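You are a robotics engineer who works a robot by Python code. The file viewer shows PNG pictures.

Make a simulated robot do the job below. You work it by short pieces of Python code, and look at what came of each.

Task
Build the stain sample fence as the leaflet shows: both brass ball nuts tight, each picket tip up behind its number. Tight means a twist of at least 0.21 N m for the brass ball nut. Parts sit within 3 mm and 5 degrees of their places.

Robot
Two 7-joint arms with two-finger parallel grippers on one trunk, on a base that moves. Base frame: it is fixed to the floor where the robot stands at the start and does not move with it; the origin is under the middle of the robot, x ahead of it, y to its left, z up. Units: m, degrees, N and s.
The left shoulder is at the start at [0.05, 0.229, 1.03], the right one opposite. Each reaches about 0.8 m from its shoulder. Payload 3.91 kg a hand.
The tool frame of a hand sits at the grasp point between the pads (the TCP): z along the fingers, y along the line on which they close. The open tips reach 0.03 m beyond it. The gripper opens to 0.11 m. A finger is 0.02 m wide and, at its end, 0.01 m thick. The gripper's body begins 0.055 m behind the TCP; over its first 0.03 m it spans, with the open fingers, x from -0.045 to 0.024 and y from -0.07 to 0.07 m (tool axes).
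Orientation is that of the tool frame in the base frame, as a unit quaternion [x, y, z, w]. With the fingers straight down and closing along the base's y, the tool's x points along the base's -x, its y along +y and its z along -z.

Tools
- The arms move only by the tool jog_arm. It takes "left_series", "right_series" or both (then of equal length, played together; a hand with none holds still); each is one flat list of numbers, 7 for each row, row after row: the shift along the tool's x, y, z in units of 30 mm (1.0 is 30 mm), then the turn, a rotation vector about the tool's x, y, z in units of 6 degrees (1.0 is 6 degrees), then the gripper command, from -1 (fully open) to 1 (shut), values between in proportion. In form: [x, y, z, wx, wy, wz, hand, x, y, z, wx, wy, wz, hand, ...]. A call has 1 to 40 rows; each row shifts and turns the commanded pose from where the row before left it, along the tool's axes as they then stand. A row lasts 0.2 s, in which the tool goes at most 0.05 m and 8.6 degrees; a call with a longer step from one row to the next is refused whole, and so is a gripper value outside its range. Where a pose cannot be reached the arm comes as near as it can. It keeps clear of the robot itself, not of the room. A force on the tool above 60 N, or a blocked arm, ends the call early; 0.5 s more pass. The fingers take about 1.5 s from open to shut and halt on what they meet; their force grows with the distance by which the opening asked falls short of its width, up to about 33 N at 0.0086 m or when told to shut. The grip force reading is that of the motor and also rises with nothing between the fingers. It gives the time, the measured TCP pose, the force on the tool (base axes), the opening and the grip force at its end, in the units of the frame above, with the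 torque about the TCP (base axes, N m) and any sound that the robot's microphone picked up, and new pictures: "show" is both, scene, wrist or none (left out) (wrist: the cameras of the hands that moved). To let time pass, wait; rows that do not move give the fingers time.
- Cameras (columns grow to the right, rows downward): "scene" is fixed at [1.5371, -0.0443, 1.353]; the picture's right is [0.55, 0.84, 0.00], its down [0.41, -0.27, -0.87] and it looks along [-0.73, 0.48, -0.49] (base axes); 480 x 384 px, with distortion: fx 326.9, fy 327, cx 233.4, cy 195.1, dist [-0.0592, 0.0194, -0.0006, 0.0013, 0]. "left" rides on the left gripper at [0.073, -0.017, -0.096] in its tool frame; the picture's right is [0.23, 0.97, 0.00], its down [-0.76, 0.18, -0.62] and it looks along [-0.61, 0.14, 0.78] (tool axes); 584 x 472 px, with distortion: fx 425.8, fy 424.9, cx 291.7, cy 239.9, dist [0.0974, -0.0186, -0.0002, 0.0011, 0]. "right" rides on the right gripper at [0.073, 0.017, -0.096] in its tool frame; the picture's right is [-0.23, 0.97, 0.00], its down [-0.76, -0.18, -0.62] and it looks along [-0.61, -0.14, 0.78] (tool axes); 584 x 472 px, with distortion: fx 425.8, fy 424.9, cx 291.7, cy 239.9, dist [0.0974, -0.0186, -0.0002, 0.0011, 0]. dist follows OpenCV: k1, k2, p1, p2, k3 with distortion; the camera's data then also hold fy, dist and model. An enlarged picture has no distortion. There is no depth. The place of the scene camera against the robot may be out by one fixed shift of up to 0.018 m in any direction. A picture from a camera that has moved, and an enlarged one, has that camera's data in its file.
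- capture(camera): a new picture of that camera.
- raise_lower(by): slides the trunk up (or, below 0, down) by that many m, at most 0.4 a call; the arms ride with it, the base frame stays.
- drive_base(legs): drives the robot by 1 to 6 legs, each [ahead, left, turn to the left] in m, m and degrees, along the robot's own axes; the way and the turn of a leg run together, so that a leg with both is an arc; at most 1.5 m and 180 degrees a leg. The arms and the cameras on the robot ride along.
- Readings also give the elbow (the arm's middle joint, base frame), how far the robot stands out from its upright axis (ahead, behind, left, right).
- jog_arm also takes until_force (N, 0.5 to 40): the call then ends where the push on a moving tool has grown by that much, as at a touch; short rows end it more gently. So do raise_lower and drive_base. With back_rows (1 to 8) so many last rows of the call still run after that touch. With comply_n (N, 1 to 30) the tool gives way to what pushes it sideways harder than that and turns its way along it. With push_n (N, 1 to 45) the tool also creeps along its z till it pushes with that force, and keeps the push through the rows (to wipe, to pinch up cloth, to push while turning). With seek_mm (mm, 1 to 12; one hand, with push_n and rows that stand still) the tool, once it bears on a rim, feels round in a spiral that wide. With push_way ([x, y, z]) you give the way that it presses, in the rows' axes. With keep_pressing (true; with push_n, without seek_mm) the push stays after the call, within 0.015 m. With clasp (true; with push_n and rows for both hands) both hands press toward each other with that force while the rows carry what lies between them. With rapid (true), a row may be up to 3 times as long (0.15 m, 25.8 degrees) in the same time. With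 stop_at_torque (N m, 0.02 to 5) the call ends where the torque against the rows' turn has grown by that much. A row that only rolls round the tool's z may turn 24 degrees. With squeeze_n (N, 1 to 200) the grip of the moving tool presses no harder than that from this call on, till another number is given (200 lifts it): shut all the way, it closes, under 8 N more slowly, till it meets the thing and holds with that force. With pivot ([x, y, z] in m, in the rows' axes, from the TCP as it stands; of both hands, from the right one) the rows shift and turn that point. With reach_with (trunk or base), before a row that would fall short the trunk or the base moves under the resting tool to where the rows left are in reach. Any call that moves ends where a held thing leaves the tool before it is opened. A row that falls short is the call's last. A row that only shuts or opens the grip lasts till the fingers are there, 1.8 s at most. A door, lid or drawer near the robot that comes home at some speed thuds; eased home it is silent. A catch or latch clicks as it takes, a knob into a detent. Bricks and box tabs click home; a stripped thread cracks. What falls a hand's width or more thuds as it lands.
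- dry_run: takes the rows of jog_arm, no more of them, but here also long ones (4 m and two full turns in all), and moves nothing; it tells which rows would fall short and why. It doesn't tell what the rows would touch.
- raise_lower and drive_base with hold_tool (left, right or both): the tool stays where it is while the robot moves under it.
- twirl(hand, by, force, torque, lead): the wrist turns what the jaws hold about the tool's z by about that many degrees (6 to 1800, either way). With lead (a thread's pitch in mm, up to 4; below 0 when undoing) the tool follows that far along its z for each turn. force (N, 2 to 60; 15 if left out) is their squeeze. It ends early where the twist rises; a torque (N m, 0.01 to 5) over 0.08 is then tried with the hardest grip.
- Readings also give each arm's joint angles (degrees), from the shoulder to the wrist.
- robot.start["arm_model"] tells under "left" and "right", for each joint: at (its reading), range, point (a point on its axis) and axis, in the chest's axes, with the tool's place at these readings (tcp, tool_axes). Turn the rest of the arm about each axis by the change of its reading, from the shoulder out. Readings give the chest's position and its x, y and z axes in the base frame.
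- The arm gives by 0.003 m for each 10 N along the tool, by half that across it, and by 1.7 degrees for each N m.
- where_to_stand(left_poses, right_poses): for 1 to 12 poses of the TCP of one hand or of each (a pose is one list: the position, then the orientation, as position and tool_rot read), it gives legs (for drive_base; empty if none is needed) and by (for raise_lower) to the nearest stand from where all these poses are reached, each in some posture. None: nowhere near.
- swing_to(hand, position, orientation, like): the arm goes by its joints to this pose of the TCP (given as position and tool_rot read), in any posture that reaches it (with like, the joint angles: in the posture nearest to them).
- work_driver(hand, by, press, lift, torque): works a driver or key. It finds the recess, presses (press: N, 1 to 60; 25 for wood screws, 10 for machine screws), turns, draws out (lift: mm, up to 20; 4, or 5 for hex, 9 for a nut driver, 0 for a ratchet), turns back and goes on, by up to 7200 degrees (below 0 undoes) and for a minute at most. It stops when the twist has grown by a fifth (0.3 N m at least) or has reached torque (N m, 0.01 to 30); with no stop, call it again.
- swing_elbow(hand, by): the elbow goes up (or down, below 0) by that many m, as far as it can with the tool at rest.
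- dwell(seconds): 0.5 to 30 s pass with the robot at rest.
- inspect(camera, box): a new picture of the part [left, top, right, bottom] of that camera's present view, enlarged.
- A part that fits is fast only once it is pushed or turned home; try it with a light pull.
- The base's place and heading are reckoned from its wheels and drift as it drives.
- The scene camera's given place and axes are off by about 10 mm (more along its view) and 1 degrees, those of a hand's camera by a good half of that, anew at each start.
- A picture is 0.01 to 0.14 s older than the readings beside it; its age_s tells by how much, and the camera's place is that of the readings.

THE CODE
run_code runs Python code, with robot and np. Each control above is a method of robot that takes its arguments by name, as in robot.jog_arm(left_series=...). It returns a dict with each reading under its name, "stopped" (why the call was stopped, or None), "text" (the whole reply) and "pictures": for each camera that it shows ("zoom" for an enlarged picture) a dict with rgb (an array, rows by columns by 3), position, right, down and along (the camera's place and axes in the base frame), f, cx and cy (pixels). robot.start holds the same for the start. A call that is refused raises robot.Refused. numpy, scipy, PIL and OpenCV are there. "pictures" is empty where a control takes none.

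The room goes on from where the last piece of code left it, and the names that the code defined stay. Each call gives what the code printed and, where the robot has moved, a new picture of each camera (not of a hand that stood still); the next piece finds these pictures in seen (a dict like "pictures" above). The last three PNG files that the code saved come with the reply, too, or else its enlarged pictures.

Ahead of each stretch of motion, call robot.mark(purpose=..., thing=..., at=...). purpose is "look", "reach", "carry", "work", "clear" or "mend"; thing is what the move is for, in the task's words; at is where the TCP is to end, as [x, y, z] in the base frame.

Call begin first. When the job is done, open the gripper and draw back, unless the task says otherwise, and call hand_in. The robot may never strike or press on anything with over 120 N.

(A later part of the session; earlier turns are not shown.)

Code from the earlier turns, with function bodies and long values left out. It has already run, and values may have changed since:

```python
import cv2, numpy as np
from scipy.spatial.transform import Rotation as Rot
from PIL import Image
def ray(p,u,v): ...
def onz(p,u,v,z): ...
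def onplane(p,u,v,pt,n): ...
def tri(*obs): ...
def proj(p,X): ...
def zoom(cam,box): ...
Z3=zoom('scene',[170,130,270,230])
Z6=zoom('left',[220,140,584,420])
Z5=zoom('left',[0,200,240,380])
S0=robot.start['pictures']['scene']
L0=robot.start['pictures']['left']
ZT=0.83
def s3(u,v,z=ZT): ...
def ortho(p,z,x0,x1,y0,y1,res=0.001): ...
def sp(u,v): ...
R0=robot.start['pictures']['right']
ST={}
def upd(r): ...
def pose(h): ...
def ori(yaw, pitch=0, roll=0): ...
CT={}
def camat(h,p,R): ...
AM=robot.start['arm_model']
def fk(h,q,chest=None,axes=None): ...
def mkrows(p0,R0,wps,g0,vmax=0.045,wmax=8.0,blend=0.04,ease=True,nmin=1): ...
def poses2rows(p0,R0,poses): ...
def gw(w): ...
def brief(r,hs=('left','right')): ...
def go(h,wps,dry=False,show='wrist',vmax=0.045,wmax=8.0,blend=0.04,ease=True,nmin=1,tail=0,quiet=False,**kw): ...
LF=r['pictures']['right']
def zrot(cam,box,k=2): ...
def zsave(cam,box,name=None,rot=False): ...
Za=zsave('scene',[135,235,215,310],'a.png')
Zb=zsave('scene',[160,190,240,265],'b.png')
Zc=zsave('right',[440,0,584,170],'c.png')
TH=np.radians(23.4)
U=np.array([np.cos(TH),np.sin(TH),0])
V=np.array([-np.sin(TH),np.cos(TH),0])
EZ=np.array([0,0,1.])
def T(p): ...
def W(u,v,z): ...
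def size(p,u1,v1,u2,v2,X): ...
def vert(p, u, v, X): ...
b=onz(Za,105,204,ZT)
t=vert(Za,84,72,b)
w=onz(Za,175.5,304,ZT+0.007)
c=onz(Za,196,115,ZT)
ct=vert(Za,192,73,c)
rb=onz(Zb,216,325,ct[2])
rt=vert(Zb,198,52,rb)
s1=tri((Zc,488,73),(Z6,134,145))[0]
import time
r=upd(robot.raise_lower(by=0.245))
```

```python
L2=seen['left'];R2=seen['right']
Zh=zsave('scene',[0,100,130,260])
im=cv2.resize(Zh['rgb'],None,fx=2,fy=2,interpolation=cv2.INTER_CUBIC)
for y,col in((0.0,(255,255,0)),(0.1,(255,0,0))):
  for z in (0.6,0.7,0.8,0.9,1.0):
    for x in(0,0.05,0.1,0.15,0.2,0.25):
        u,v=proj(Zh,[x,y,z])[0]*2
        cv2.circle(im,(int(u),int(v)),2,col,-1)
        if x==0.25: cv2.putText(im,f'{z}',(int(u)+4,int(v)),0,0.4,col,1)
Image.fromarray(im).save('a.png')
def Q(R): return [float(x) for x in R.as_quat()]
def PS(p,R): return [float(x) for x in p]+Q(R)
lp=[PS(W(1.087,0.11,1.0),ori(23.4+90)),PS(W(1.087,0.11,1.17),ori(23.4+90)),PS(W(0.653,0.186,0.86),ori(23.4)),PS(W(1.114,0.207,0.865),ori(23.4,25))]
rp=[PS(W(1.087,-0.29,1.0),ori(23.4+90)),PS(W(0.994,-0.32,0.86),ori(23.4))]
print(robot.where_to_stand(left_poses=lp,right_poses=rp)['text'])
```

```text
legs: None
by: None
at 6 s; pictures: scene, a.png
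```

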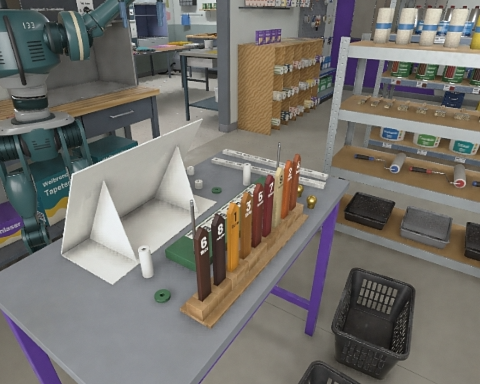

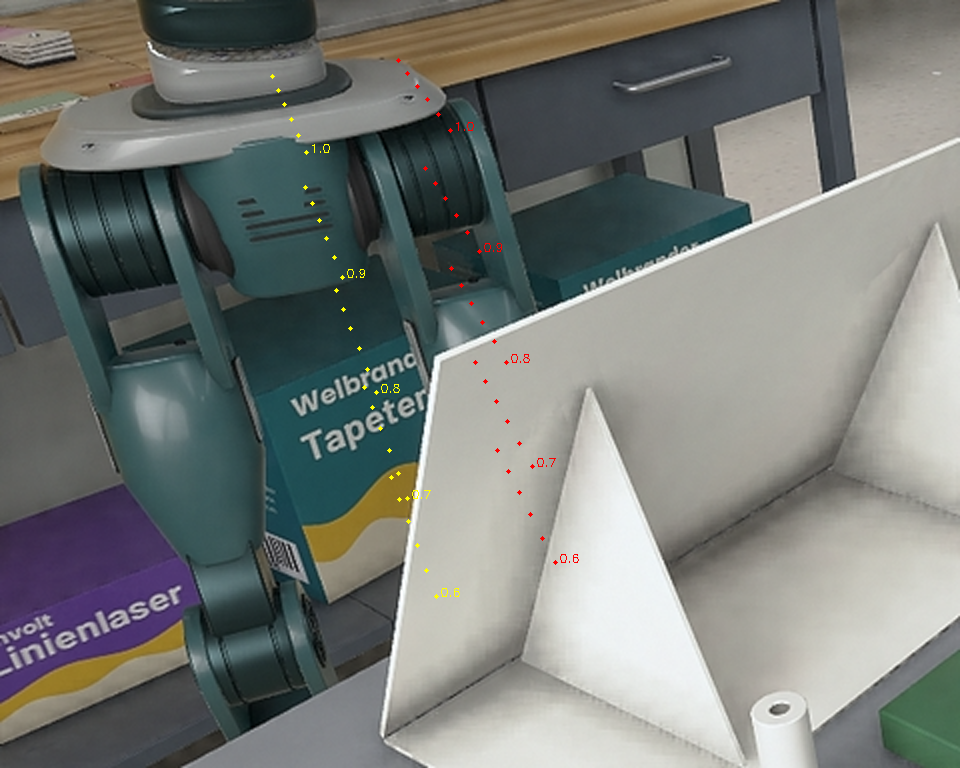

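```python
def wts(l=None,r=None):
    kw={}
    if l: kw['left_poses']=l
    if r: kw['right_poses']=r
    try: print(robot.where_to_stand(**kw)['text'].replace('\n','; '))
    except Exception as e: print('ref',e)
wts(l=[lp[2]]);wts(l=[lp[0]]);wts(l=[PS(W(1.087,0.11,1.0),ori(23.4-90))]);wts(l=[lp[3]]);wts(r=[rp[0]]);wts(r=[rp[1]]);wts(l=[PS(W(0.982,0.19,1.0),ori(23.4))]);wts(l=[PS(W(0.982,-0.19,1.0),ori(23.4))])
wts(l=[PS(W(0.982,0.19,1.0),ori(23.4))],r=[PS(W(0.982,-0.19,1.0),ori(23.4))])
```

```text
legs: [[0.075, 0.075, 0.0]]; by: 0.0
legs: [[0.375, 0.15, 0.0], [0.0, 0.0, -30.0]]; by: -0.1
legs: [[0.375, 0.15, 0.0], [0.0, 0.0, -30.0]]; by: -0.1
legs: [[0.375, 0.225, 0.0]]; by: -0.1
legs: [[0.45, 0.0, 0.0], [0.0, 0.0, 60.0]]; by: -0.1
legs: [[0.45, 0.075, 0.0], [0.0, 0.0, 30.0]]; by: -0.1
legs: [[0.375, 0.075, 0.0]]; by: 0.0
legs: [[0.45, 0.0, 0.0]]; by: -0.1
legs: [[0.45, 0.15, 0.0], [0.0, 0.0, 15.0]]; by: -0.1
at 6 s; pictures: scene
```

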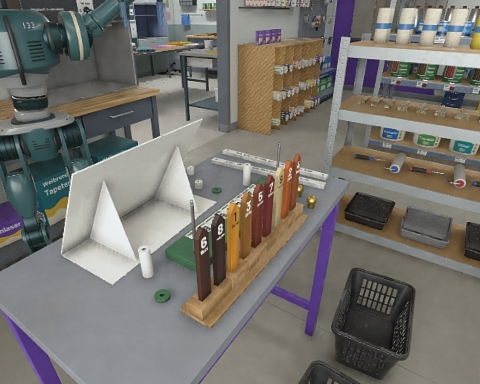

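```python
for h,c in(('left',L2),('right',R2)):
    p,R=pose(h);print(h,R.inv().apply(c['position']-p),R.inv().apply(c['along']),R.inv().apply(c['right']),'|',CT[h]['position'],CT[h]['along'])
    print(proj(c,p+R.apply(np.array([[sx*0.01,sy*0.055,0.03] for sy in(-1,1) for sx in(-1,1)]))).round(1).tolist())
def mosaic(cam,k=3,region=None):
    Wd,Ht=(480,384) if cam=='scene' else (584,472)
    base=robot.capture(camera=cam)['pictures'][cam]
    x0,y0,x1,y1=region or (0,0,Wd,Ht if cam=='scene' else 385)
    tw,th=Wd/k,Ht/k
    nx=max(1,int(np.ceil((x1-x0-0.08*tw)/(tw*0.92))));ny=max(1,int(np.ceil((y1-y0-0.08*th)/(th*0.92))))
    f=base['f']*k
    cx=(base['cx']-x0)*k;cy=(base['cy']-y0)*k
    out=np.zeros((int((y1-y0)*k),int((x1-x0)*k),3),np.uint8)
    for ty in np.linspace(y0,max(y0,y1-th),ny):
        for tx in np.linspace(x0,max(x0,x1-tw),nx):
            z=zoom(cam,[tx,ty,min(Wd,tx+tw),min(Ht,ty+th)])
            s=f/z['f'];M=np.array([[s,0,cx-s*z['cx']],[0,s,cy-s*z['cy']]])
            w=cv2.warpAffine(z['rgb'],M,out.shape[1::-1],flags=cv2.INTER_CUBIC)
            m=cv2.warpAffine(np.pad(np.ones((z['rgb'].shape[0]-4,z['rgb'].shape[1]-4),np.uint8),2),M,out.shape[1::-1],flags=cv2.INTER_NEAREST)>0
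            out[m]=w[m]
    return dict(rgb=out,f=f,cx=cx,cy=cy,position=np.array(base['position']),right=np.array(base['right']),down=np.array(base['down']),along=np.array(base['along']),cam=cam,st=dict(ST))
t0=time.time()
ML2=mosaic('left',3);MR2=mosaic('right',3);MS=mosaic('scene',6,(110,125,355,330));print(time.time()-t0)
Image.fromarray(ML2['rgb']).save('a.png');Image.fromarray(MR2['rgb']).save('b.png');Image.fromarray(MS['rgb']).save('c.png')
```

```text
left [ 0.072  -0.0158 -0.0966] [-0.6066  0.139   0.7828] [0.2262 0.9742 0.0021] | [ 0.0711 -0.0153 -0.0955] [-0.6084  0.1379  0.7816]
[[121.3, 169.8], [119.6, 112.5], [429.1, 230.0], [454.6, 184.3]]
right [ 0.0735  0.0176 -0.0961] [-0.6059 -0.1438  0.7825] [-0.2302  0.9731  0.0006] | [ 0.0716  0.0189 -0.0955] [-0.6041 -0.1402  0.7845]
[[153.5, 234.9], [128.0, 190.0], [459.3, 175.0], [460.4, 118.5]]
54.51144886016846
at 6 s; pictures: a.png, b.png, c.png
```

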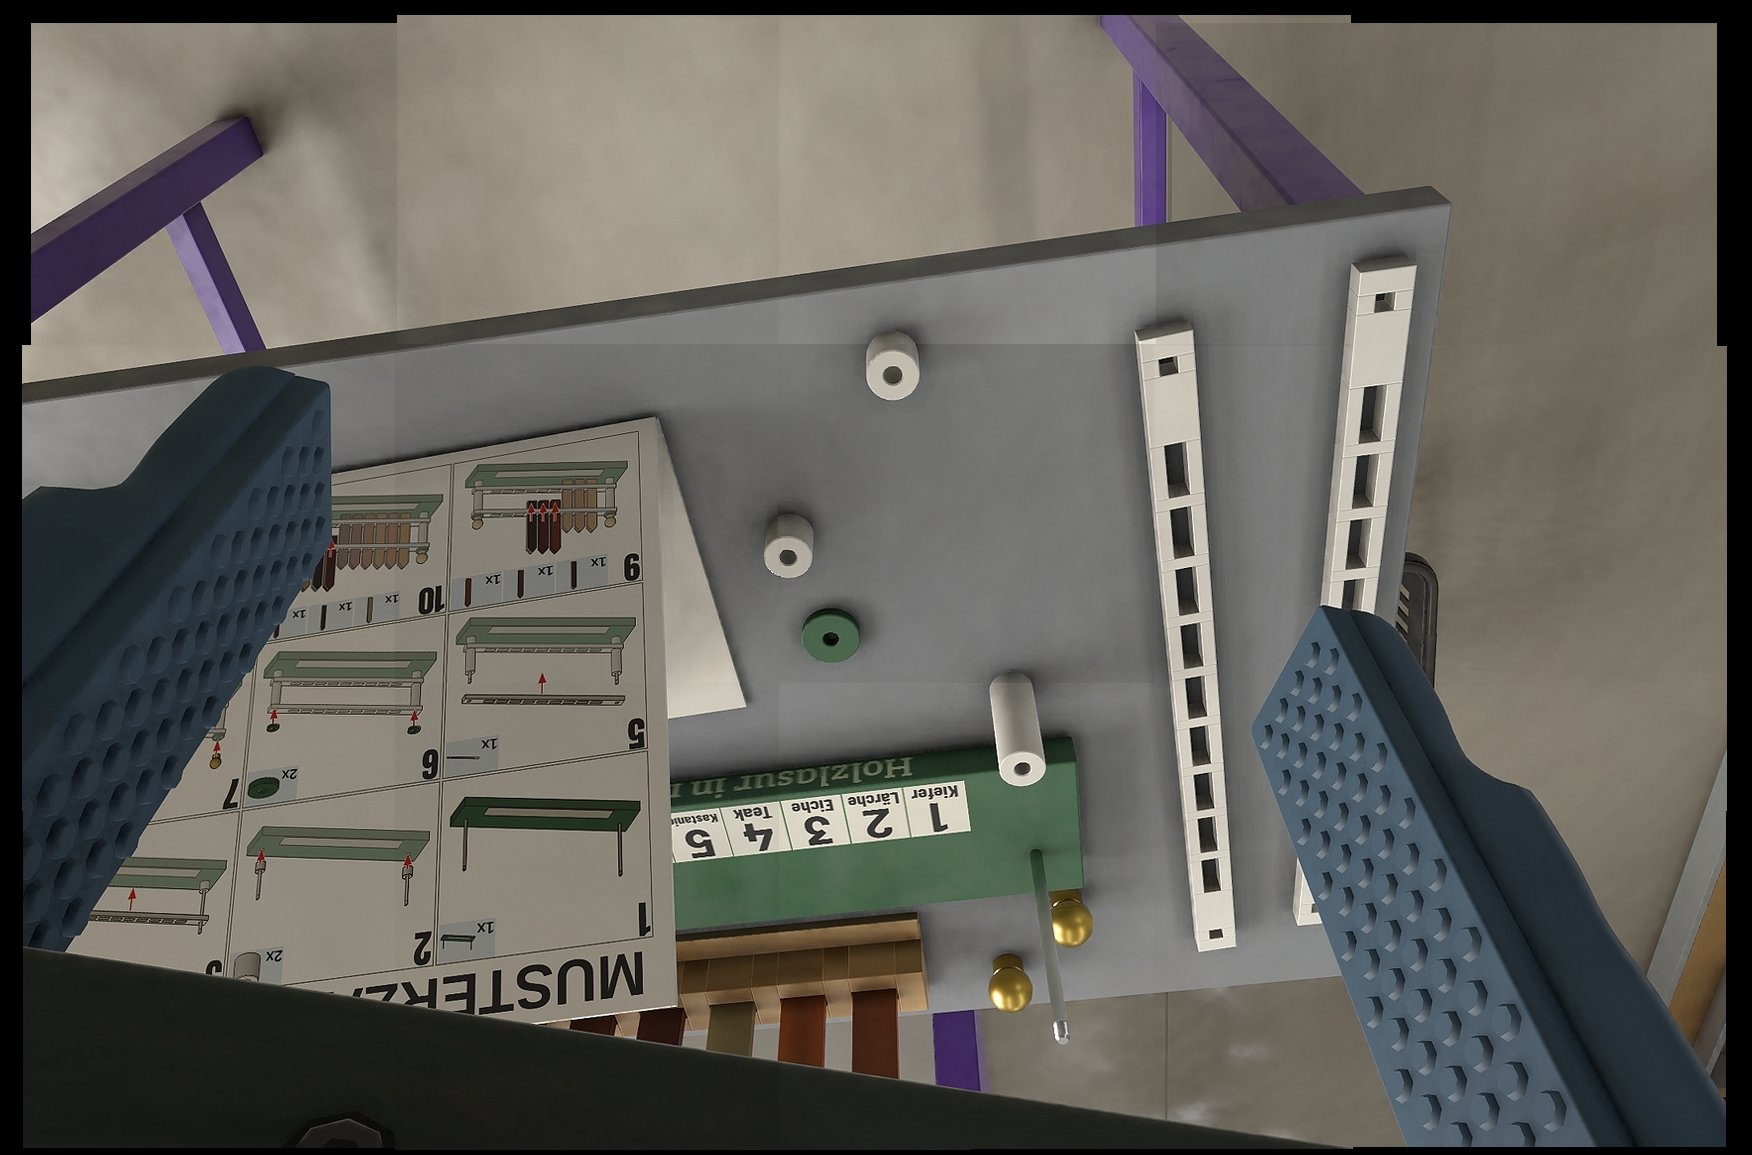

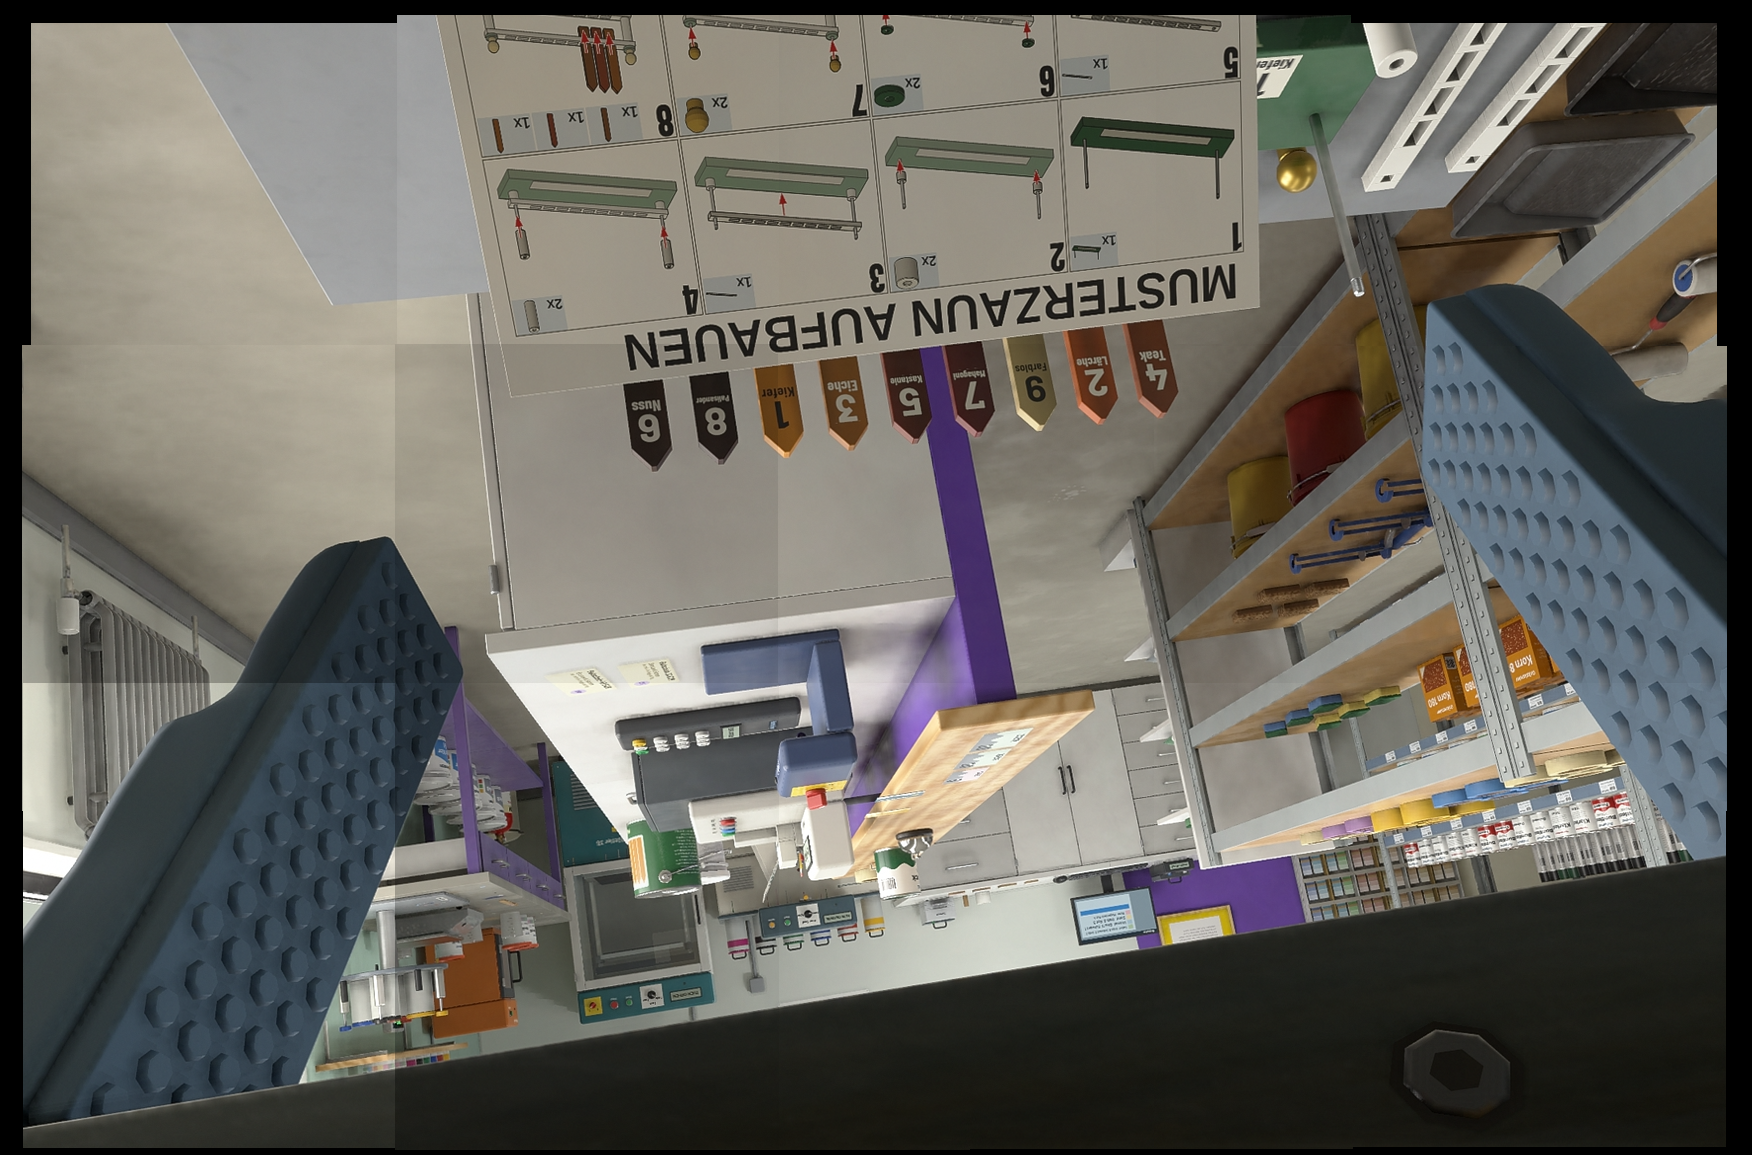

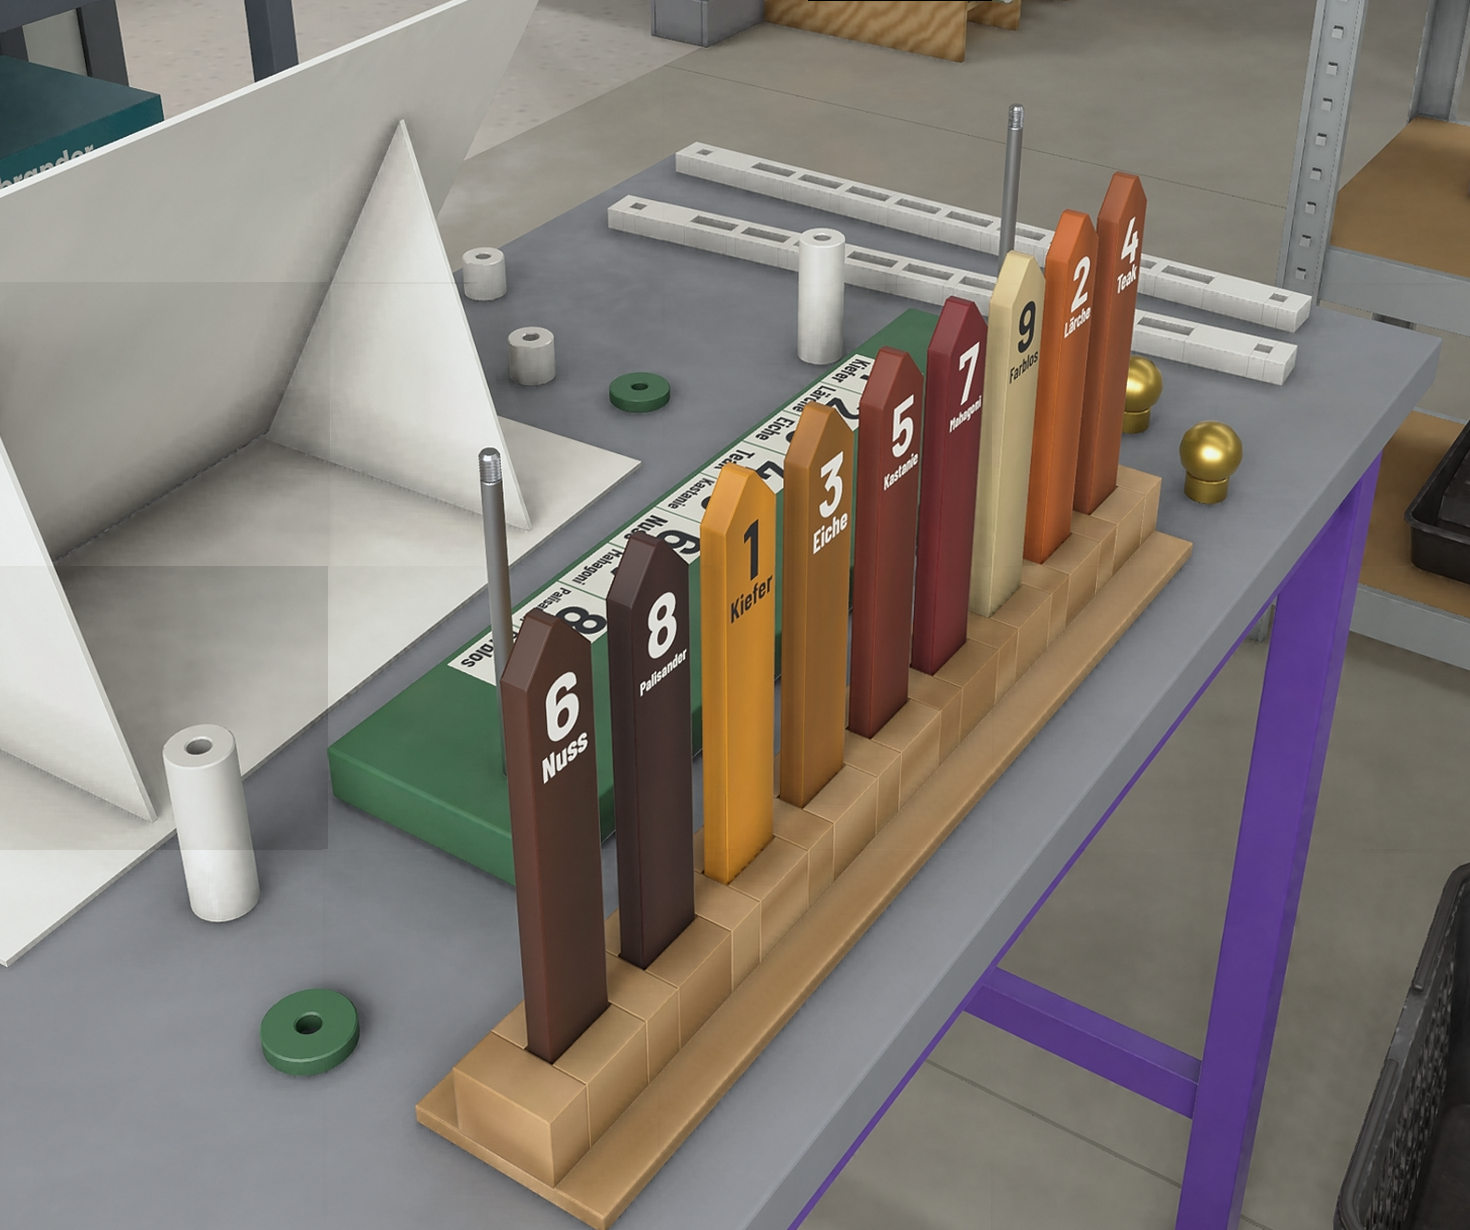

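```python
from scipy.optimize import least_squares
from scipy.sparse import lil_matrix
VIEWS={};OBS=[];FOBS=[]
def addview(name,p,cam,stand=0,key=None):
    VIEWS[name]=dict(p=p,cam=cam,stand=stand,key=key or name)
def nrm(p,u,v):
    o,d=ray(p,u,v);c=np.array([d@p['right'],d@p['down'],d@p['along']]);return c[:2]/c[2]
def ob(view,sig=1.2,**pts):
    p=VIEWS[view]['p']
    for n,(u,v) in pts.items():
        OBS[:]=[o for o in OBS if not(o[0]==view and o[1]==n)]
        OBS.append((view,n,nrm(p,u,v),sig/p['f']))
def camR(p):
    M=np.stack([p['right'],p['down'],p['along']],1);u_,s_,vt=np.linalg.svd(M);return u_@vt
for n,p,c,k in(('ML2',ML2,'left','l2'),('MR2',MR2,'right','r2'),('MS',MS,'scene','s'),('Z6',Z6,'left','l0'),('Z5',Z5,'left','l0'),('Zc',Zc,'right','r1'),('LF',LF,'right','r1'),('S0',S0,'scene','s'),('L0',L0,'left','l0'),('R0',R0,'right','r0'),('R2',R2,'right','r2')): addview(n,p,c,0,k)
ob('ML2',short1=(892,374),short2=(788,556),washL=(830,638),longL=(1022,768),rAn=(1168,365),rAf=(1216,933),rBn=(1385,301),rodLb=(1036,853),rodLt=(1063,1040),nut1=(1010,989),nut2=(1071,924),lfoot=(746,706),ltl=(677,1006),lbl=(657,417),labnl=(964,781),labfl=(970,829),tabnl=(1451,204),basenl=(1077,753))
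ob('MR2',longL=(1398,62),rAf=(1385,180),rBf=(1470,160),rodLb=(1315,118),rodLt=(1358,292),ltl=(1260,307),ltr=(511,396),labfl=(1281,97),labnl=(1302,61),
   p4=(1160,415),p2=(1101,421),p9=(1040,428),p7=(977,433),p5=(915,441),p3=(851,447),p1=(786,455),p8=(721,461),p6=(654,468))
ob('MS',sig=1.5,short1=(483,257),short2=(531,337),washL=(639,387),longL=(821,237),rAn=(638,206),rAf=(1263,348),rBn=(704,152),rBf=(1278,298),rodLt=(1017,106),nut1=(1211,453),lfoot=(641,461),basenl=(912,309),
   p6=(541,614),p8=(641,535),p1=(735,466),p3=(819,405),p5=(895,350),p7=(959,299),p9=(1019,253),p2=(1074,212),p4=(1125,174))
ob('MS',sig=3,nut2=(1133,385))
ob('S0',sig=0.6,ltl=sp(607,357),ltr=sp(217,521))
ob('Z6',short1=(134,145),short2=(53,264),washL=(87,307),rBn=(531,90))
ob('Z5',lfoot=(570,378),lbl=(456,99))
ob('Zc',sig=1.5,short1=(488,73),short2=(254,200),lbl=(220,73),rodLb=(243,378))
ob('LF',sig=1,ltr=(186,277))
# finger pad tip corners: (cam, sx, sy, width, normalised coords, sigma)
def fob(view,sx,sy,w,u,v,sig=2):
    p=VIEWS[view]['p'];FOBS.append((VIEWS[view]['cam'],sx,sy,w,nrm(p,u,v),sig/p['f']))
fob('ML2',-1,1,.11,1253,729);fob('ML2',1,1,.11,1322,605);fob('ML2',1,-1,.11,329,385);fob('ML2',-1,-1,.11,331,528,8)
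fob('MR2',-1,-1,.11,463,668);fob('MR2',1,-1,.11,388,537);fob('MR2',1,1,.11,1428,304);fob('MR2',-1,1,.11,1421,455,8)
NOM={}
for h,s in(('left',-1),('right',1)):
    al=np.array([-0.6064,-s*0.1412,0.7826]);rt=np.array([-s*0.2268,0.9739,0.0]);al/=np.linalg.norm(al);rt-=al*(al@rt);rt/=np.linalg.norm(rt)
    NOM[h]=(np.array([0.0725,s*0.0169,-0.096]),np.stack([rt,np.cross(al,rt),al],1))
CAL=dict(left=np.zeros(6),right=np.zeros(6),scene=np.zeros(6),fing=np.array([0.01,0.03,0.0]));DR={0:np.zeros(3)};VN={};PT={};PRI=[]
def rv(v): return Rot.from_rotvec(v).as_matrix()
def truecam(p,cam,cal,dr,vn=None):
    R=camR(p);o=np.array(p['position'],float)
    if vn is not None: o=o+vn[:3];R=rv(vn[3:])@R
    o=o+R@cal[:3];R=R@rv(cal[3:])
    if cam!='scene':
        Rz=rv([0,0,dr[2]]);c=np.array([0.9,0.39,0]);o=Rz@(o-c)+c+np.array([dr[0],dr[1],0]);R=Rz@R
    return o,R
def ba(sv=(0.0004,0.0012),verbose=True,thr=2.5):
    cnt={}
    for v,n,_,_ in OBS: cnt.setdefault(n,set()).add(VIEWS[v]['key'])
    names=[n for n in cnt if len(cnt[n])>=2];obs=[o for o in OBS if o[1] in names]
    keys=sorted({VIEWS[o[0]]['key'] for o in obs if VIEWS[o[0]]['cam']!='scene'})
    stands=sorted({VIEWS[o[0]]['stand'] for o in obs}-{0})
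    for n in names:
        if n not in PT:
            A=np.zeros((3,3));b=np.zeros(3)
            for v,m,xy,_ in obs:
                if m==n:
                    w=VIEWS[v];o,R=truecam(w['p'],w['cam'],CAL[w['cam']],DR.get(w['stand'],np.zeros(3)));d=R@np.append(xy,1);d/=np.linalg.norm(d);M=np.eye(3)-np.outer(d,d);A+=M;b+=M@o
            PT[n]=np.linalg.solve(A,b)
    x0=np.concatenate([CAL['left'],CAL['right'],CAL['scene'],CAL['fing']]+[DR.get(s,np.zeros(3)) for s in stands]+[VN.get(k,np.zeros(6)) for k in keys]+[PT[n] for n in names])
    vs=sorted({o[0] for o in obs});vi=np.array([vs.index(o[0]) for o in obs]);ni=np.array([names.index(o[1]) for o in obs]);xy=np.array([o[2] for o in obs]);sg=np.array([o[3] for o in obs])
    def unpack(x):
        cal=dict(left=x[0:6],right=x[6:12],scene=x[12:18],fing=x[18:21]);i=21
        dr={0:np.zeros(3)}
        for s in stands: dr[s]=x[i:i+3];i+=3
        vn={}
        for k in keys: vn[k]=x[i:i+6];i+=6
        return cal,dr,vn,x[i:].reshape(-1,3)
    def res(x):
        cal,dr,vn,P=unpack(x)
        cs=[truecam(VIEWS[v]['p'],VIEWS[v]['cam'],cal[VIEWS[v]['cam']],dr[VIEWS[v]['stand']],vn.get(VIEWS[v]['key'])) for v in vs]
        O=np.array([c[0] for c in cs])[vi];R=np.array([c[1] for c in cs])[vi]
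        c=np.einsum('nij,ni->nj',R,P[ni]-O);r=[((c[:,:2]/c[:,2:]-xy)/sg[:,None]).ravel()]
        for cam,sx,sy,w,q,s in FOBS:
            o,R=NOM[cam];o=o+R@cal[cam][:3];R=R@rv(cal[cam][3:]);f=cal['fing']
            c=R.T@(np.array([sx*f[0],sy*(w/2+f[2]),f[1]])-o);r.append((c[:2]/c[2]-q)/s)
        for h in('left','right'): r.append(cal[h]/np.array([.006]*3+[.012]*3))
        r.append(cal['scene']/np.array([.02]*3+[.02]*3));r.append((cal['fing']-[0.01,0.03,0])/[.001,.003,.001])
        for s in stands: r.append(dr[s]/[.02,.02,.03])
        for k in keys: r.append(vn[k]/np.array([sv[0]]*3+[sv[1]]*3))
        Pd=dict(zip(names,P))
        for f in PRI: r.append(np.atleast_1d(f(Pd)))
        return np.concatenate(r)
    s=least_squares(res,x0,loss='soft_l1',f_scale=2.0,x_scale=0.001,max_nfev=60)
    cal,dr,vn,P=unpack(s.x);CAL.update(cal);DR.update(dr);VN.update(vn);PT.update(dict(zip(names,P)))
    rr=s.fun[:2*len(obs)].reshape(-1,2)
    sd=np.sqrt(np.diag(np.linalg.pinv(s.jac.T@s.jac)))
    if verbose:
        print('rms',np.sqrt((rr**2).mean()),'finger',s.fun[2*len(obs):2*len(obs)+2*len(FOBS)].round(1))
        for o,e in zip(obs,rr):
            if np.abs(e).max()>thr: print('  big',o[0],o[1],e)
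        for i,h in enumerate(('left','right','scene')): print(h,(CAL[h][:3]*1000).round(1),np.degrees(CAL[h][3:]).round(2),'sd',(sd[6*i:6*i+3]*1000).round(1),np.degrees(sd[6*i+3:6*i+6]).round(2))
        print('fing',CAL['fing'],'drift',{k:(v*1000).round(1) for k,v in DR.items()})
    return dict(zip(names,sd[-3*len(names):].reshape(-1,3)))
PRI.append(lambda P:np.array([P['short1'][2]-P['short2'][2],P['rAn'][2]-P['rAf'][2],P['rBn'][2]-P['rBf'][2],P['rAn'][2]-P['rBn'][2],P['nut1'][2]-P['nut2'][2],P['p4'][2]-P['p6'][2],P['ltl'][2]-P['ltr'][2],*(P['rodLb'][:2]-P['rodLt'][:2]),P['rodLb'][2]-P['labfl'][2],P['labnl'][2]-P['labfl'][2]])/0.0005)
sd=ba()
for n in PT: print(n,T(PT[n]),(sd[n]*1000).round(1))
```

```text
rms 0.561134062943118 finger [ 0.2 -0.4  0.1 -0.2 -0.3  0.2 -0.   1.7 -0.3 -0.1  0.3 -1.   0.   0.4  0.1  2.2]
  big LF ltr [-0.3639  2.7332]
left [ 2.4 -2.4 -0.3] [ 0.15  0.85 -0.6 ] sd [0.6 1.5 2.1] [0.19 0.22 0.11]
right [-2.4  2.1  5.2] [-0.81 -0.05  0.4 ] sd [0.5 1.3 2. ] [0.15 0.16 0.1 ]
scene [-2.  -3.4  7.3] [-0.44  0.68  0.51] sd [4.7 3.4 5.2] [0.12 0.19 0.14]
fing [0.0094 0.0285 0.0002] drift {0: array([0., 0., 0.])}
short1 [0.6597 0.1951 0.8464] [1.8 1.5 2.3]
short2 [0.7517 0.1246 0.8465] [2.  1.7 2.3]
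washL [0.8191 0.1346 0.8294] [2.4 1.9 2.4]
longL [0.8764 0.2342 0.8968] [2.4 2.  2.4]
rAn [0.6812 0.329  0.8368] [1.9 1.8 2.6]
rAf [1.1013 0.3528 0.8369] [3.1 2.9 2.6]
rBn [0.6658 0.4314 0.8368] [1.8 2.1 2.6]
rodLb [0.9894 0.2368 0.8519] [2.8 2.2 2.7]
rodLt [0.9897 0.2367 0.9963] [2.8 2.2 2.4]
nut1 [1.124  0.2074 0.847 ] [3.3 2.7 2.6]
nut2 [1.0634 0.2546 0.8471] [3.2 2.7 2.6]
lfoot [0.8628 0.0744 0.8256] [2.6 2.  2.4]
ltl [0.8198 0.0746 1.0868] [2.  1.4 2.2]
lbl [0.6717 0.0717 0.8251] [1.8 1.6 2.2]
labnl [0.9222 0.1986 0.8522] [2.8 2.2 2.7]
labfl [0.9608 0.1983 0.8521] [2.9 2.3 2.7]
basenl [0.9162 0.2692 0.8462] [2.7 2.4 2.7]
rBf [1.0861 0.42   0.8368] [3.2 3.  2.6]
ltr [ 0.828  -0.3451  1.0866] [3.  1.8 2.2]
p4 [1.0983 0.1143 1.0251] [3.2 2.5 2.5]
p2 [1.0964 0.0651 1.025 ] [3.2 2.4 2.5]
p9 [1.0951 0.0152 1.0253] [3.3 2.4 2.5]
p7 [ 1.0937 -0.0347  1.0248] [3.4 2.3 2.5]
p5 [ 1.0934 -0.0844  1.0249] [3.4 2.3 2.5]
p3 [ 1.091  -0.1345  1.0248] [3.5 2.3 2.5]
p1 [ 1.0894 -0.1851  1.0255] [3.6 2.3 2.5]
p8 [ 1.087  -0.2348  1.025 ] [3.7 2.3 2.5]
p6 [ 1.0868 -0.2848  1.025 ] [3.9 2.3 2.5]
at 6 s; pictures: none, as the robot has not moved
```

```python
CURST=[0]
def fix(p,cam=None,stand=None,key=None):
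    cam=cam or p['cam'];stand=CURST[0] if stand is None else stand
    o,R=truecam(p,cam,CAL[cam],DR.get(stand,np.zeros(3)),VN.get(key))
    q=dict(p);q.update(position=o,right=R[:,0],down=R[:,1],along=R[:,2]);return q
def fv(n): w=VIEWS[n];return fix(w['p'],w['cam'],w['stand'],w['key'])
s=fv('MS');l=fv('ML2');ZT=0.822
print('rodRt',T(onz(s,489,451,PT['rodLt'][2])),'rodRb',T(onz(s,508,775,0.852)))
print('longR',T(onz(s,199,746,PT['longL'][2])),'washR',T(onz(s,309,1023,PT['washL'][2])))
print('base nr',T(onz(s,329,750,0.848)),'far edge',T(onz(s,607,841,ZT)),'far-left',T(onz(l,1083,886,0.85)))
print('table edge',T(onz(l,1451,204,ZT)),T(onz(l,30,403,ZT)),T(onz(l,800,300,ZT)),'far',T(onz(s,1441,339,ZT)))
print('leaf foot',T(onz(s,6,964,ZT+.002)),T(onz(fv('S0'),*sp(188,765),ZT)))
print('rack',T(onz(s,417,1110,ZT+.006)),T(onz(s,1192,543,ZT+.006)),T(onz(s,605,1215,ZT+.006)))
n=np.array(U);pl=PT['p6']+U*0.005
for nm,uv in dict(bl=(553,1062),br=(608,1003),shl=(527,688),shr=(593,637)).items(): print(nm,T(onplane(s,*uv,pl,U)))
print('thick',T(onz(s,528,1047,0.86)),T(onz(s,553,1062,0.86)))
print('nut dia',size(s,1180,453,1243,453,PT['nut1']),size(s,1185,490,1227,490,PT['nut1']))
print('rail w',np.linalg.norm(onz(l,1137,340,0.837)-onz(l,1193,330,0.837)),'hole',np.linalg.norm(onz(l,1159,359,0.837)-onz(l,1177,357,0.837)),np.linalg.norm(onz(l,1159,359,0.837)-onz(l,1160,376,0.837)),'len',np.linalg.norm(PT['rAn']-PT['rAf']),np.linalg.norm(PT['rBn']-PT['rBf']))
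print('slot',[T(onz(l,*uv,0.837)) for uv in[(1165,445),(1183,443),(1169,498),(1171,509)]])

def ik(h,p,R,stand,cz=1.276,q0=None,up=True,n=12,seed=0):
    ur,vr,hd=stand;c=W(ur,vr,cz);Ax=rv([0,0,TH+np.radians(hd)]);rg=np.array(AM[h]['range']);rs=np.random.RandomState(seed);out=[]
    for i in range(n):
        x0=np.array(q0) if(i==0 and q0 is not None) else rs.uniform(rg[:,0]*.8+rg[:,1]*.2,rg[:,0]*.2+rg[:,1]*.8)
        def f(q):
            P,TR=fk(h,q,c,Ax);return np.concatenate([(P[-1]-p)*1000,Rot.from_matrix(TR@R.as_matrix().T).as_rotvec()*200,[(P[3][2]-1.6)*(2 if up else 0)]])
        s_=least_squares(f,np.clip(x0,rg[:,0]+3.1,rg[:,1]-3.1),bounds=(rg[:,0]+3,rg[:,1]-3),max_nfev=60)
        out.append((np.linalg.norm(s_.fun[:6]),s_.x,fk(h,s_.x,c,Ax)[0]))
    out.sort(key=lambda o:(o[0]>1.5,-o[2][3][2] if o[0]<=1.5 else o[0]));return out
P_,_=fk('left',AM['left']['at']);print('links',np.linalg.norm(P_[3]-P_[1]),np.linalg.norm(P_[5]-P_[3]))
for e in(2,10,20,30,40,50):
    q=list(AM['left']['at']);q[3]=e;P_,_=fk('left',q);print(e,np.linalg.norm(P_[5]-P_[1]))
```

```text
rodRt [ 0.9826 -0.1828  0.9963] rodRb [ 0.9845 -0.1881  0.852 ]
longR [ 0.9151 -0.2769  0.8968] washR [ 0.9913 -0.3105  0.8294]
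base nr [ 0.9107 -0.2111  0.848 ] far edge [ 1.019  -0.1714  0.822 ] far-left [1.0257 0.2648 0.85  ]
table edge [0.6302 0.4634 0.822 ] [ 0.6138 -0.243   0.822 ] [0.6254 0.1554 0.822 ] far [1.1774 0.4488 0.822 ]
leaf foot [ 0.8732 -0.3459  0.824 ] [ 0.6799 -0.347   0.822 ]
rack [ 1.0477 -0.3185  0.828 ] [1.1379 0.1508 0.828 ] [ 1.1254 -0.3183  0.828 ]
bl [ 1.0918 -0.299   0.8587]
br [ 1.0918 -0.2688  0.8586]
shl [ 1.0918 -0.2991  1.0096]
shr [ 1.0918 -0.2674  1.0082]
thick [ 1.0819 -0.2993  0.86  ] [ 1.0926 -0.3     0.86  ]
nut dia 0.0320305319718462 0.021353687981230798
rail w 0.026870033235419744 hole 0.008730410157513453 0.008918798067297846 len 0.42078489337470465 0.4204681435507921
slot [array([0.7241, 0.3267, 0.837 ]), array([0.7245, 0.3358, 0.837 ]), array([0.7552, 0.3281, 0.837 ]), array([0.7619, 0.329 , 0.837 ])]
links 0.31062702715636326 0.30067299512926
2 0.6105930940652434
10 0.6111560032453884
20 0.6076747169960646
30 0.5995699175457727
40 0.5869033393099102
50 0.5697714697643583
at 6 s; pictures: none, as the robot has not moved
```

```python
wts(l=[PS([0.3,-1.2,1.0],ori(0))]);wts(l=[PS([0.3,1.3,1.0],ori(0))]);wts(r=[PS([0.3,-1.3,1.0],ori(0))])
for u in(1.124,1.15,1.2,1.25): wts(l=[PS(W(u,0.207,0.865),ori(23.4))])
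for u in(1.124,1.15,1.2,1.25): wts(l=[PS(W(u,0.207,1.08),ori(23.4))])
MSb=mosaic('scene',6,(0,95,110,260))
Image.fromarray(MSb['rgb']).save('a.png')
```

```text
legs: [[0.0, -1.125, 0.0]]; by: 0.0
legs: [[0.0, 0.675, 0.0]]; by: 0.0
legs: [[0.3, -0.6, 0.0]]; by: 0.0
legs: [[0.3, 0.3, 0.0], [0.0, 0.0, -30.0]]; by: -0.2
legs: [[0.3, 0.3, 0.0], [0.0, 0.0, -30.0]]; by: -0.2
legs: [[0.3, 0.3, 0.0], [0.0, 0.0, -60.0]]; by: -0.2
legs: [[0.45, 1.05, 0.0], [0.0, 0.0, -90.0]]; by: -0.2
legs: [[0.3, 0.3, 0.0], [0.0, 0.0, -30.0]]; by: -0.1
legs: [[0.3, 0.3, 0.0], [0.0, 0.0, -30.0]]; by: -0.1
legs: [[0.45, 1.05, 0.0], [0.0, 0.0, -90.0]]; by: 0.0
legs: [[0.45, 1.05, 0.0], [0.0, 0.0, -90.0]]; by: 0.0
at 6 s; pictures: scene, a.png
```

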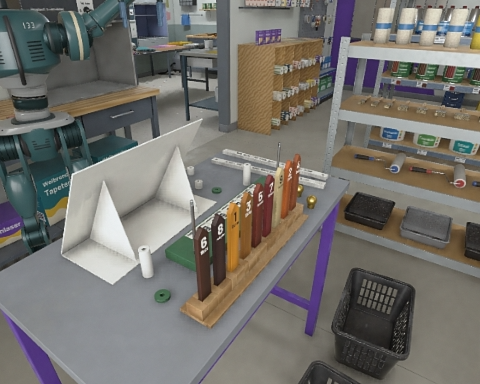

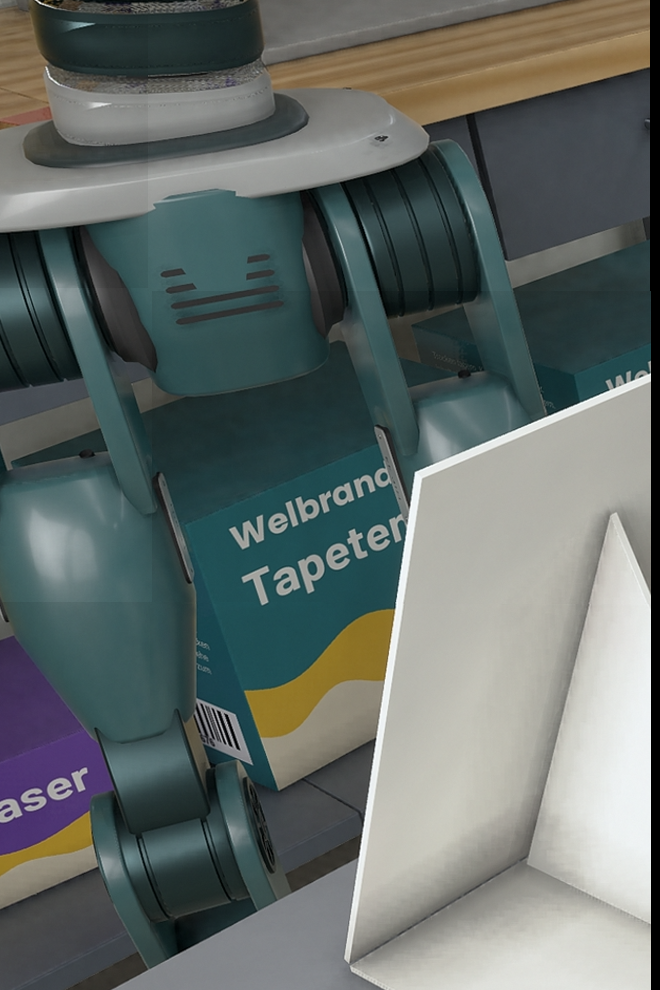

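```python
TH=np.radians(22.4);U=np.array([np.cos(TH),np.sin(TH),0]);V=np.array([-np.sin(TH),np.cos(TH),0]);A0=22.4
for n in PT: print(n,T(PT[n]).round(4),end='; ')
print('\nrodR',T(onz(s,489,451,PT['rodLt'][2])),'longR',T(onz(s,199,746,PT['longL'][2])),'washR',T(onz(s,309,1023,PT['washL'][2])))
print('table edge',T(onz(l,1451,204,ZT)),T(onz(l,30,403,ZT)))
def dryrel(h,stand,wps):
    ur,vr,hd=stand;c=W(ur,vr,0);Rz=Rot.from_euler('z',-(A0+hd),degrees=True)
    x,y,a=ST['robot x, y, heading'];Rn=Rot.from_euler('z',a,degrees=True)
    ps=[(Rn.apply(Rz.apply(W(*p)-c))+[x,y,0],Rn*Rz*ori(A0+o[0],*o[1:]),-1) for p,o in wps]
    rows=poses2rows(*pose(h),ps)
    r=robot.dry_run(**{h+'_series':[float(x) for x in rows.ravel()]});return r
SA=(0.46,0.04,0)
r=dryrel('right',SA,[((0.70,0.1,1.15),(60,)),((0.656,0.207,1.0),(70,)),((0.656,0.207,0.855),(70,)),((0.656,0.207,1.0),(70,)),((0.72,0.0,1.18),(40,)),((0.985,-0.166,1.16),(20,)),((0.985,-0.166,0.95),(20,))]);print({k:v for k,v in r.items() if k!='pictures'})
r=dryrel('left',SA,[((0.75,0.2,1.05),(-70,15)),((0.75,0.138,0.855),(-90,15)),((0.75,0.138,1.0),(-90,15)),((0.985,0.254,1.06),(-45,15)),((0.985,0.254,0.95),(-45,15))]);print(r['text'])
r=dryrel('left',SA,[((0.885,0.356,1.0),(0,)),((0.885,0.356,0.855),(0,)),((0.885,0.356,1.15),(0,)),((0.985,0.04,1.15),(-90,)),((0.985,0.04,0.91),(-90,))]);print(r['text'])
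r=dryrel('left',SA,[((1.12,0.227,1.0),(0,)),((1.12,0.227,0.865),(0,))]);print(r['text'])
r=dryrel('left',SA,[((1.06,0.273,1.0),(0,)),((1.06,0.273,0.865),(0,))]);print(r['text'])
r=dryrel('left',SA,[((1.095,0.133,1.17),(-90,)),((1.095,0.133,1.02),(-90,))]);print(r['text'])
```

```text
short1 [0.6562 0.2065 0.8464]; short2 [0.7494 0.1377 0.8465]; washL [0.8166 0.1489 0.8294]; longL [0.8722 0.2495 0.8968]; rAn [0.6754 0.3408 0.8368]; rAf [1.095  0.3719 0.8369]; rBn [0.6582 0.4429 0.8368]; rodLb [0.9852 0.254  0.8519]; rodLt [0.9854 0.2539 0.9963]; nut1 [1.1202 0.227  0.847 ]; nut2 [1.0588 0.2731 0.8471]; lfoot [0.8614 0.0894 0.8256]; ltl [0.8184 0.0889 1.0868]; lbl [0.6704 0.0834 0.8251]; labnl [0.9186 0.2147 0.8522]; labfl [0.9572 0.215  0.8521]; basenl [0.9113 0.2851 0.8462]; rBf [1.0786 0.4388 0.8368]; ltr [ 0.8339 -0.3306  1.0866]; p4 [1.0962 0.1334 1.0251]; p2 [1.0951 0.0843 1.025 ]; p9 [1.0947 0.0343 1.0253]; p7 [ 1.0942 -0.0156  1.0248]; p5 [ 1.0947 -0.0653  1.0249]; p3 [ 1.0932 -0.1154  1.0248]; p1 [ 1.0924 -0.1661  1.0255]; p8 [ 1.0909 -0.2158  1.025 ]; p6 [ 1.0916 -0.2658  1.025 ]; 
rodR [ 0.9857 -0.1656  0.9963] longR [ 0.9198 -0.2609  0.8968] washR [ 0.9966 -0.2932  0.8294]
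table edge [0.622  0.4743 0.822 ] [ 0.6179 -0.2322  0.822 ]
{'stopped': None, 'text': "right hand would fall short: row 2, 3 (row 2: the arm would meet the robot's body; short by 0.01 m and 1.0 degrees; another posture of the arm reaches the last pose; with reach_with the robot looks for a place from which the rows are in reach)", 'right hand would fall short': "row 2, 3 (row 2: the arm would meet the robot's body; short by 0.01 m and 1.0 degrees; another posture of the arm reaches the last pose; with reach_with the robot looks for a place from which the rows are in reach)"}
left hand would fall short: row 2, 3, 5 (row 2: joint 1, 2 at its end (1 is at the shoulder); short by 0.116 m and 11.0 degrees; another posture of the arm reaches the last pose; with reach_with the robot looks for a place from which the rows are in reach)
left hand would fall short: row 2, 3, 4, 5 (row 2: joint 1, 2 at its end (1 is at the shoulder); short by 0.054 m and 0.0 degrees; another posture of the arm reaches the last pose; with reach_with the robot looks for a place from which the rows are in reach)
left hand would fall short: row 1, 2 (row 1: joint 1, 2 at its end (1 is at the shoulder); short by 0.159 m and 0.0 degrees; the last pose is in reach with the trunk moved by -0.15 m; with reach_with the robot looks for a place from which the rows are in reach)
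left hand would fall short: row 1, 2 (row 1: joint 1, 2 at its end (1 is at the shoulder); short by 0.086 m and 0.0 degrees; another posture of the arm reaches the last pose; with reach_with the robot looks for a place from which the rows are in reach)
left hand would fall short: row 1, 2 (row 1: joint 1, 2 at its end (1 is at the shoulder); short by 0.157 m and 33.0 degrees; another posture of the arm reaches the last pose; with reach_with the robot looks for a place from which the rows are in reach)
at 6 s; pictures: scene
```

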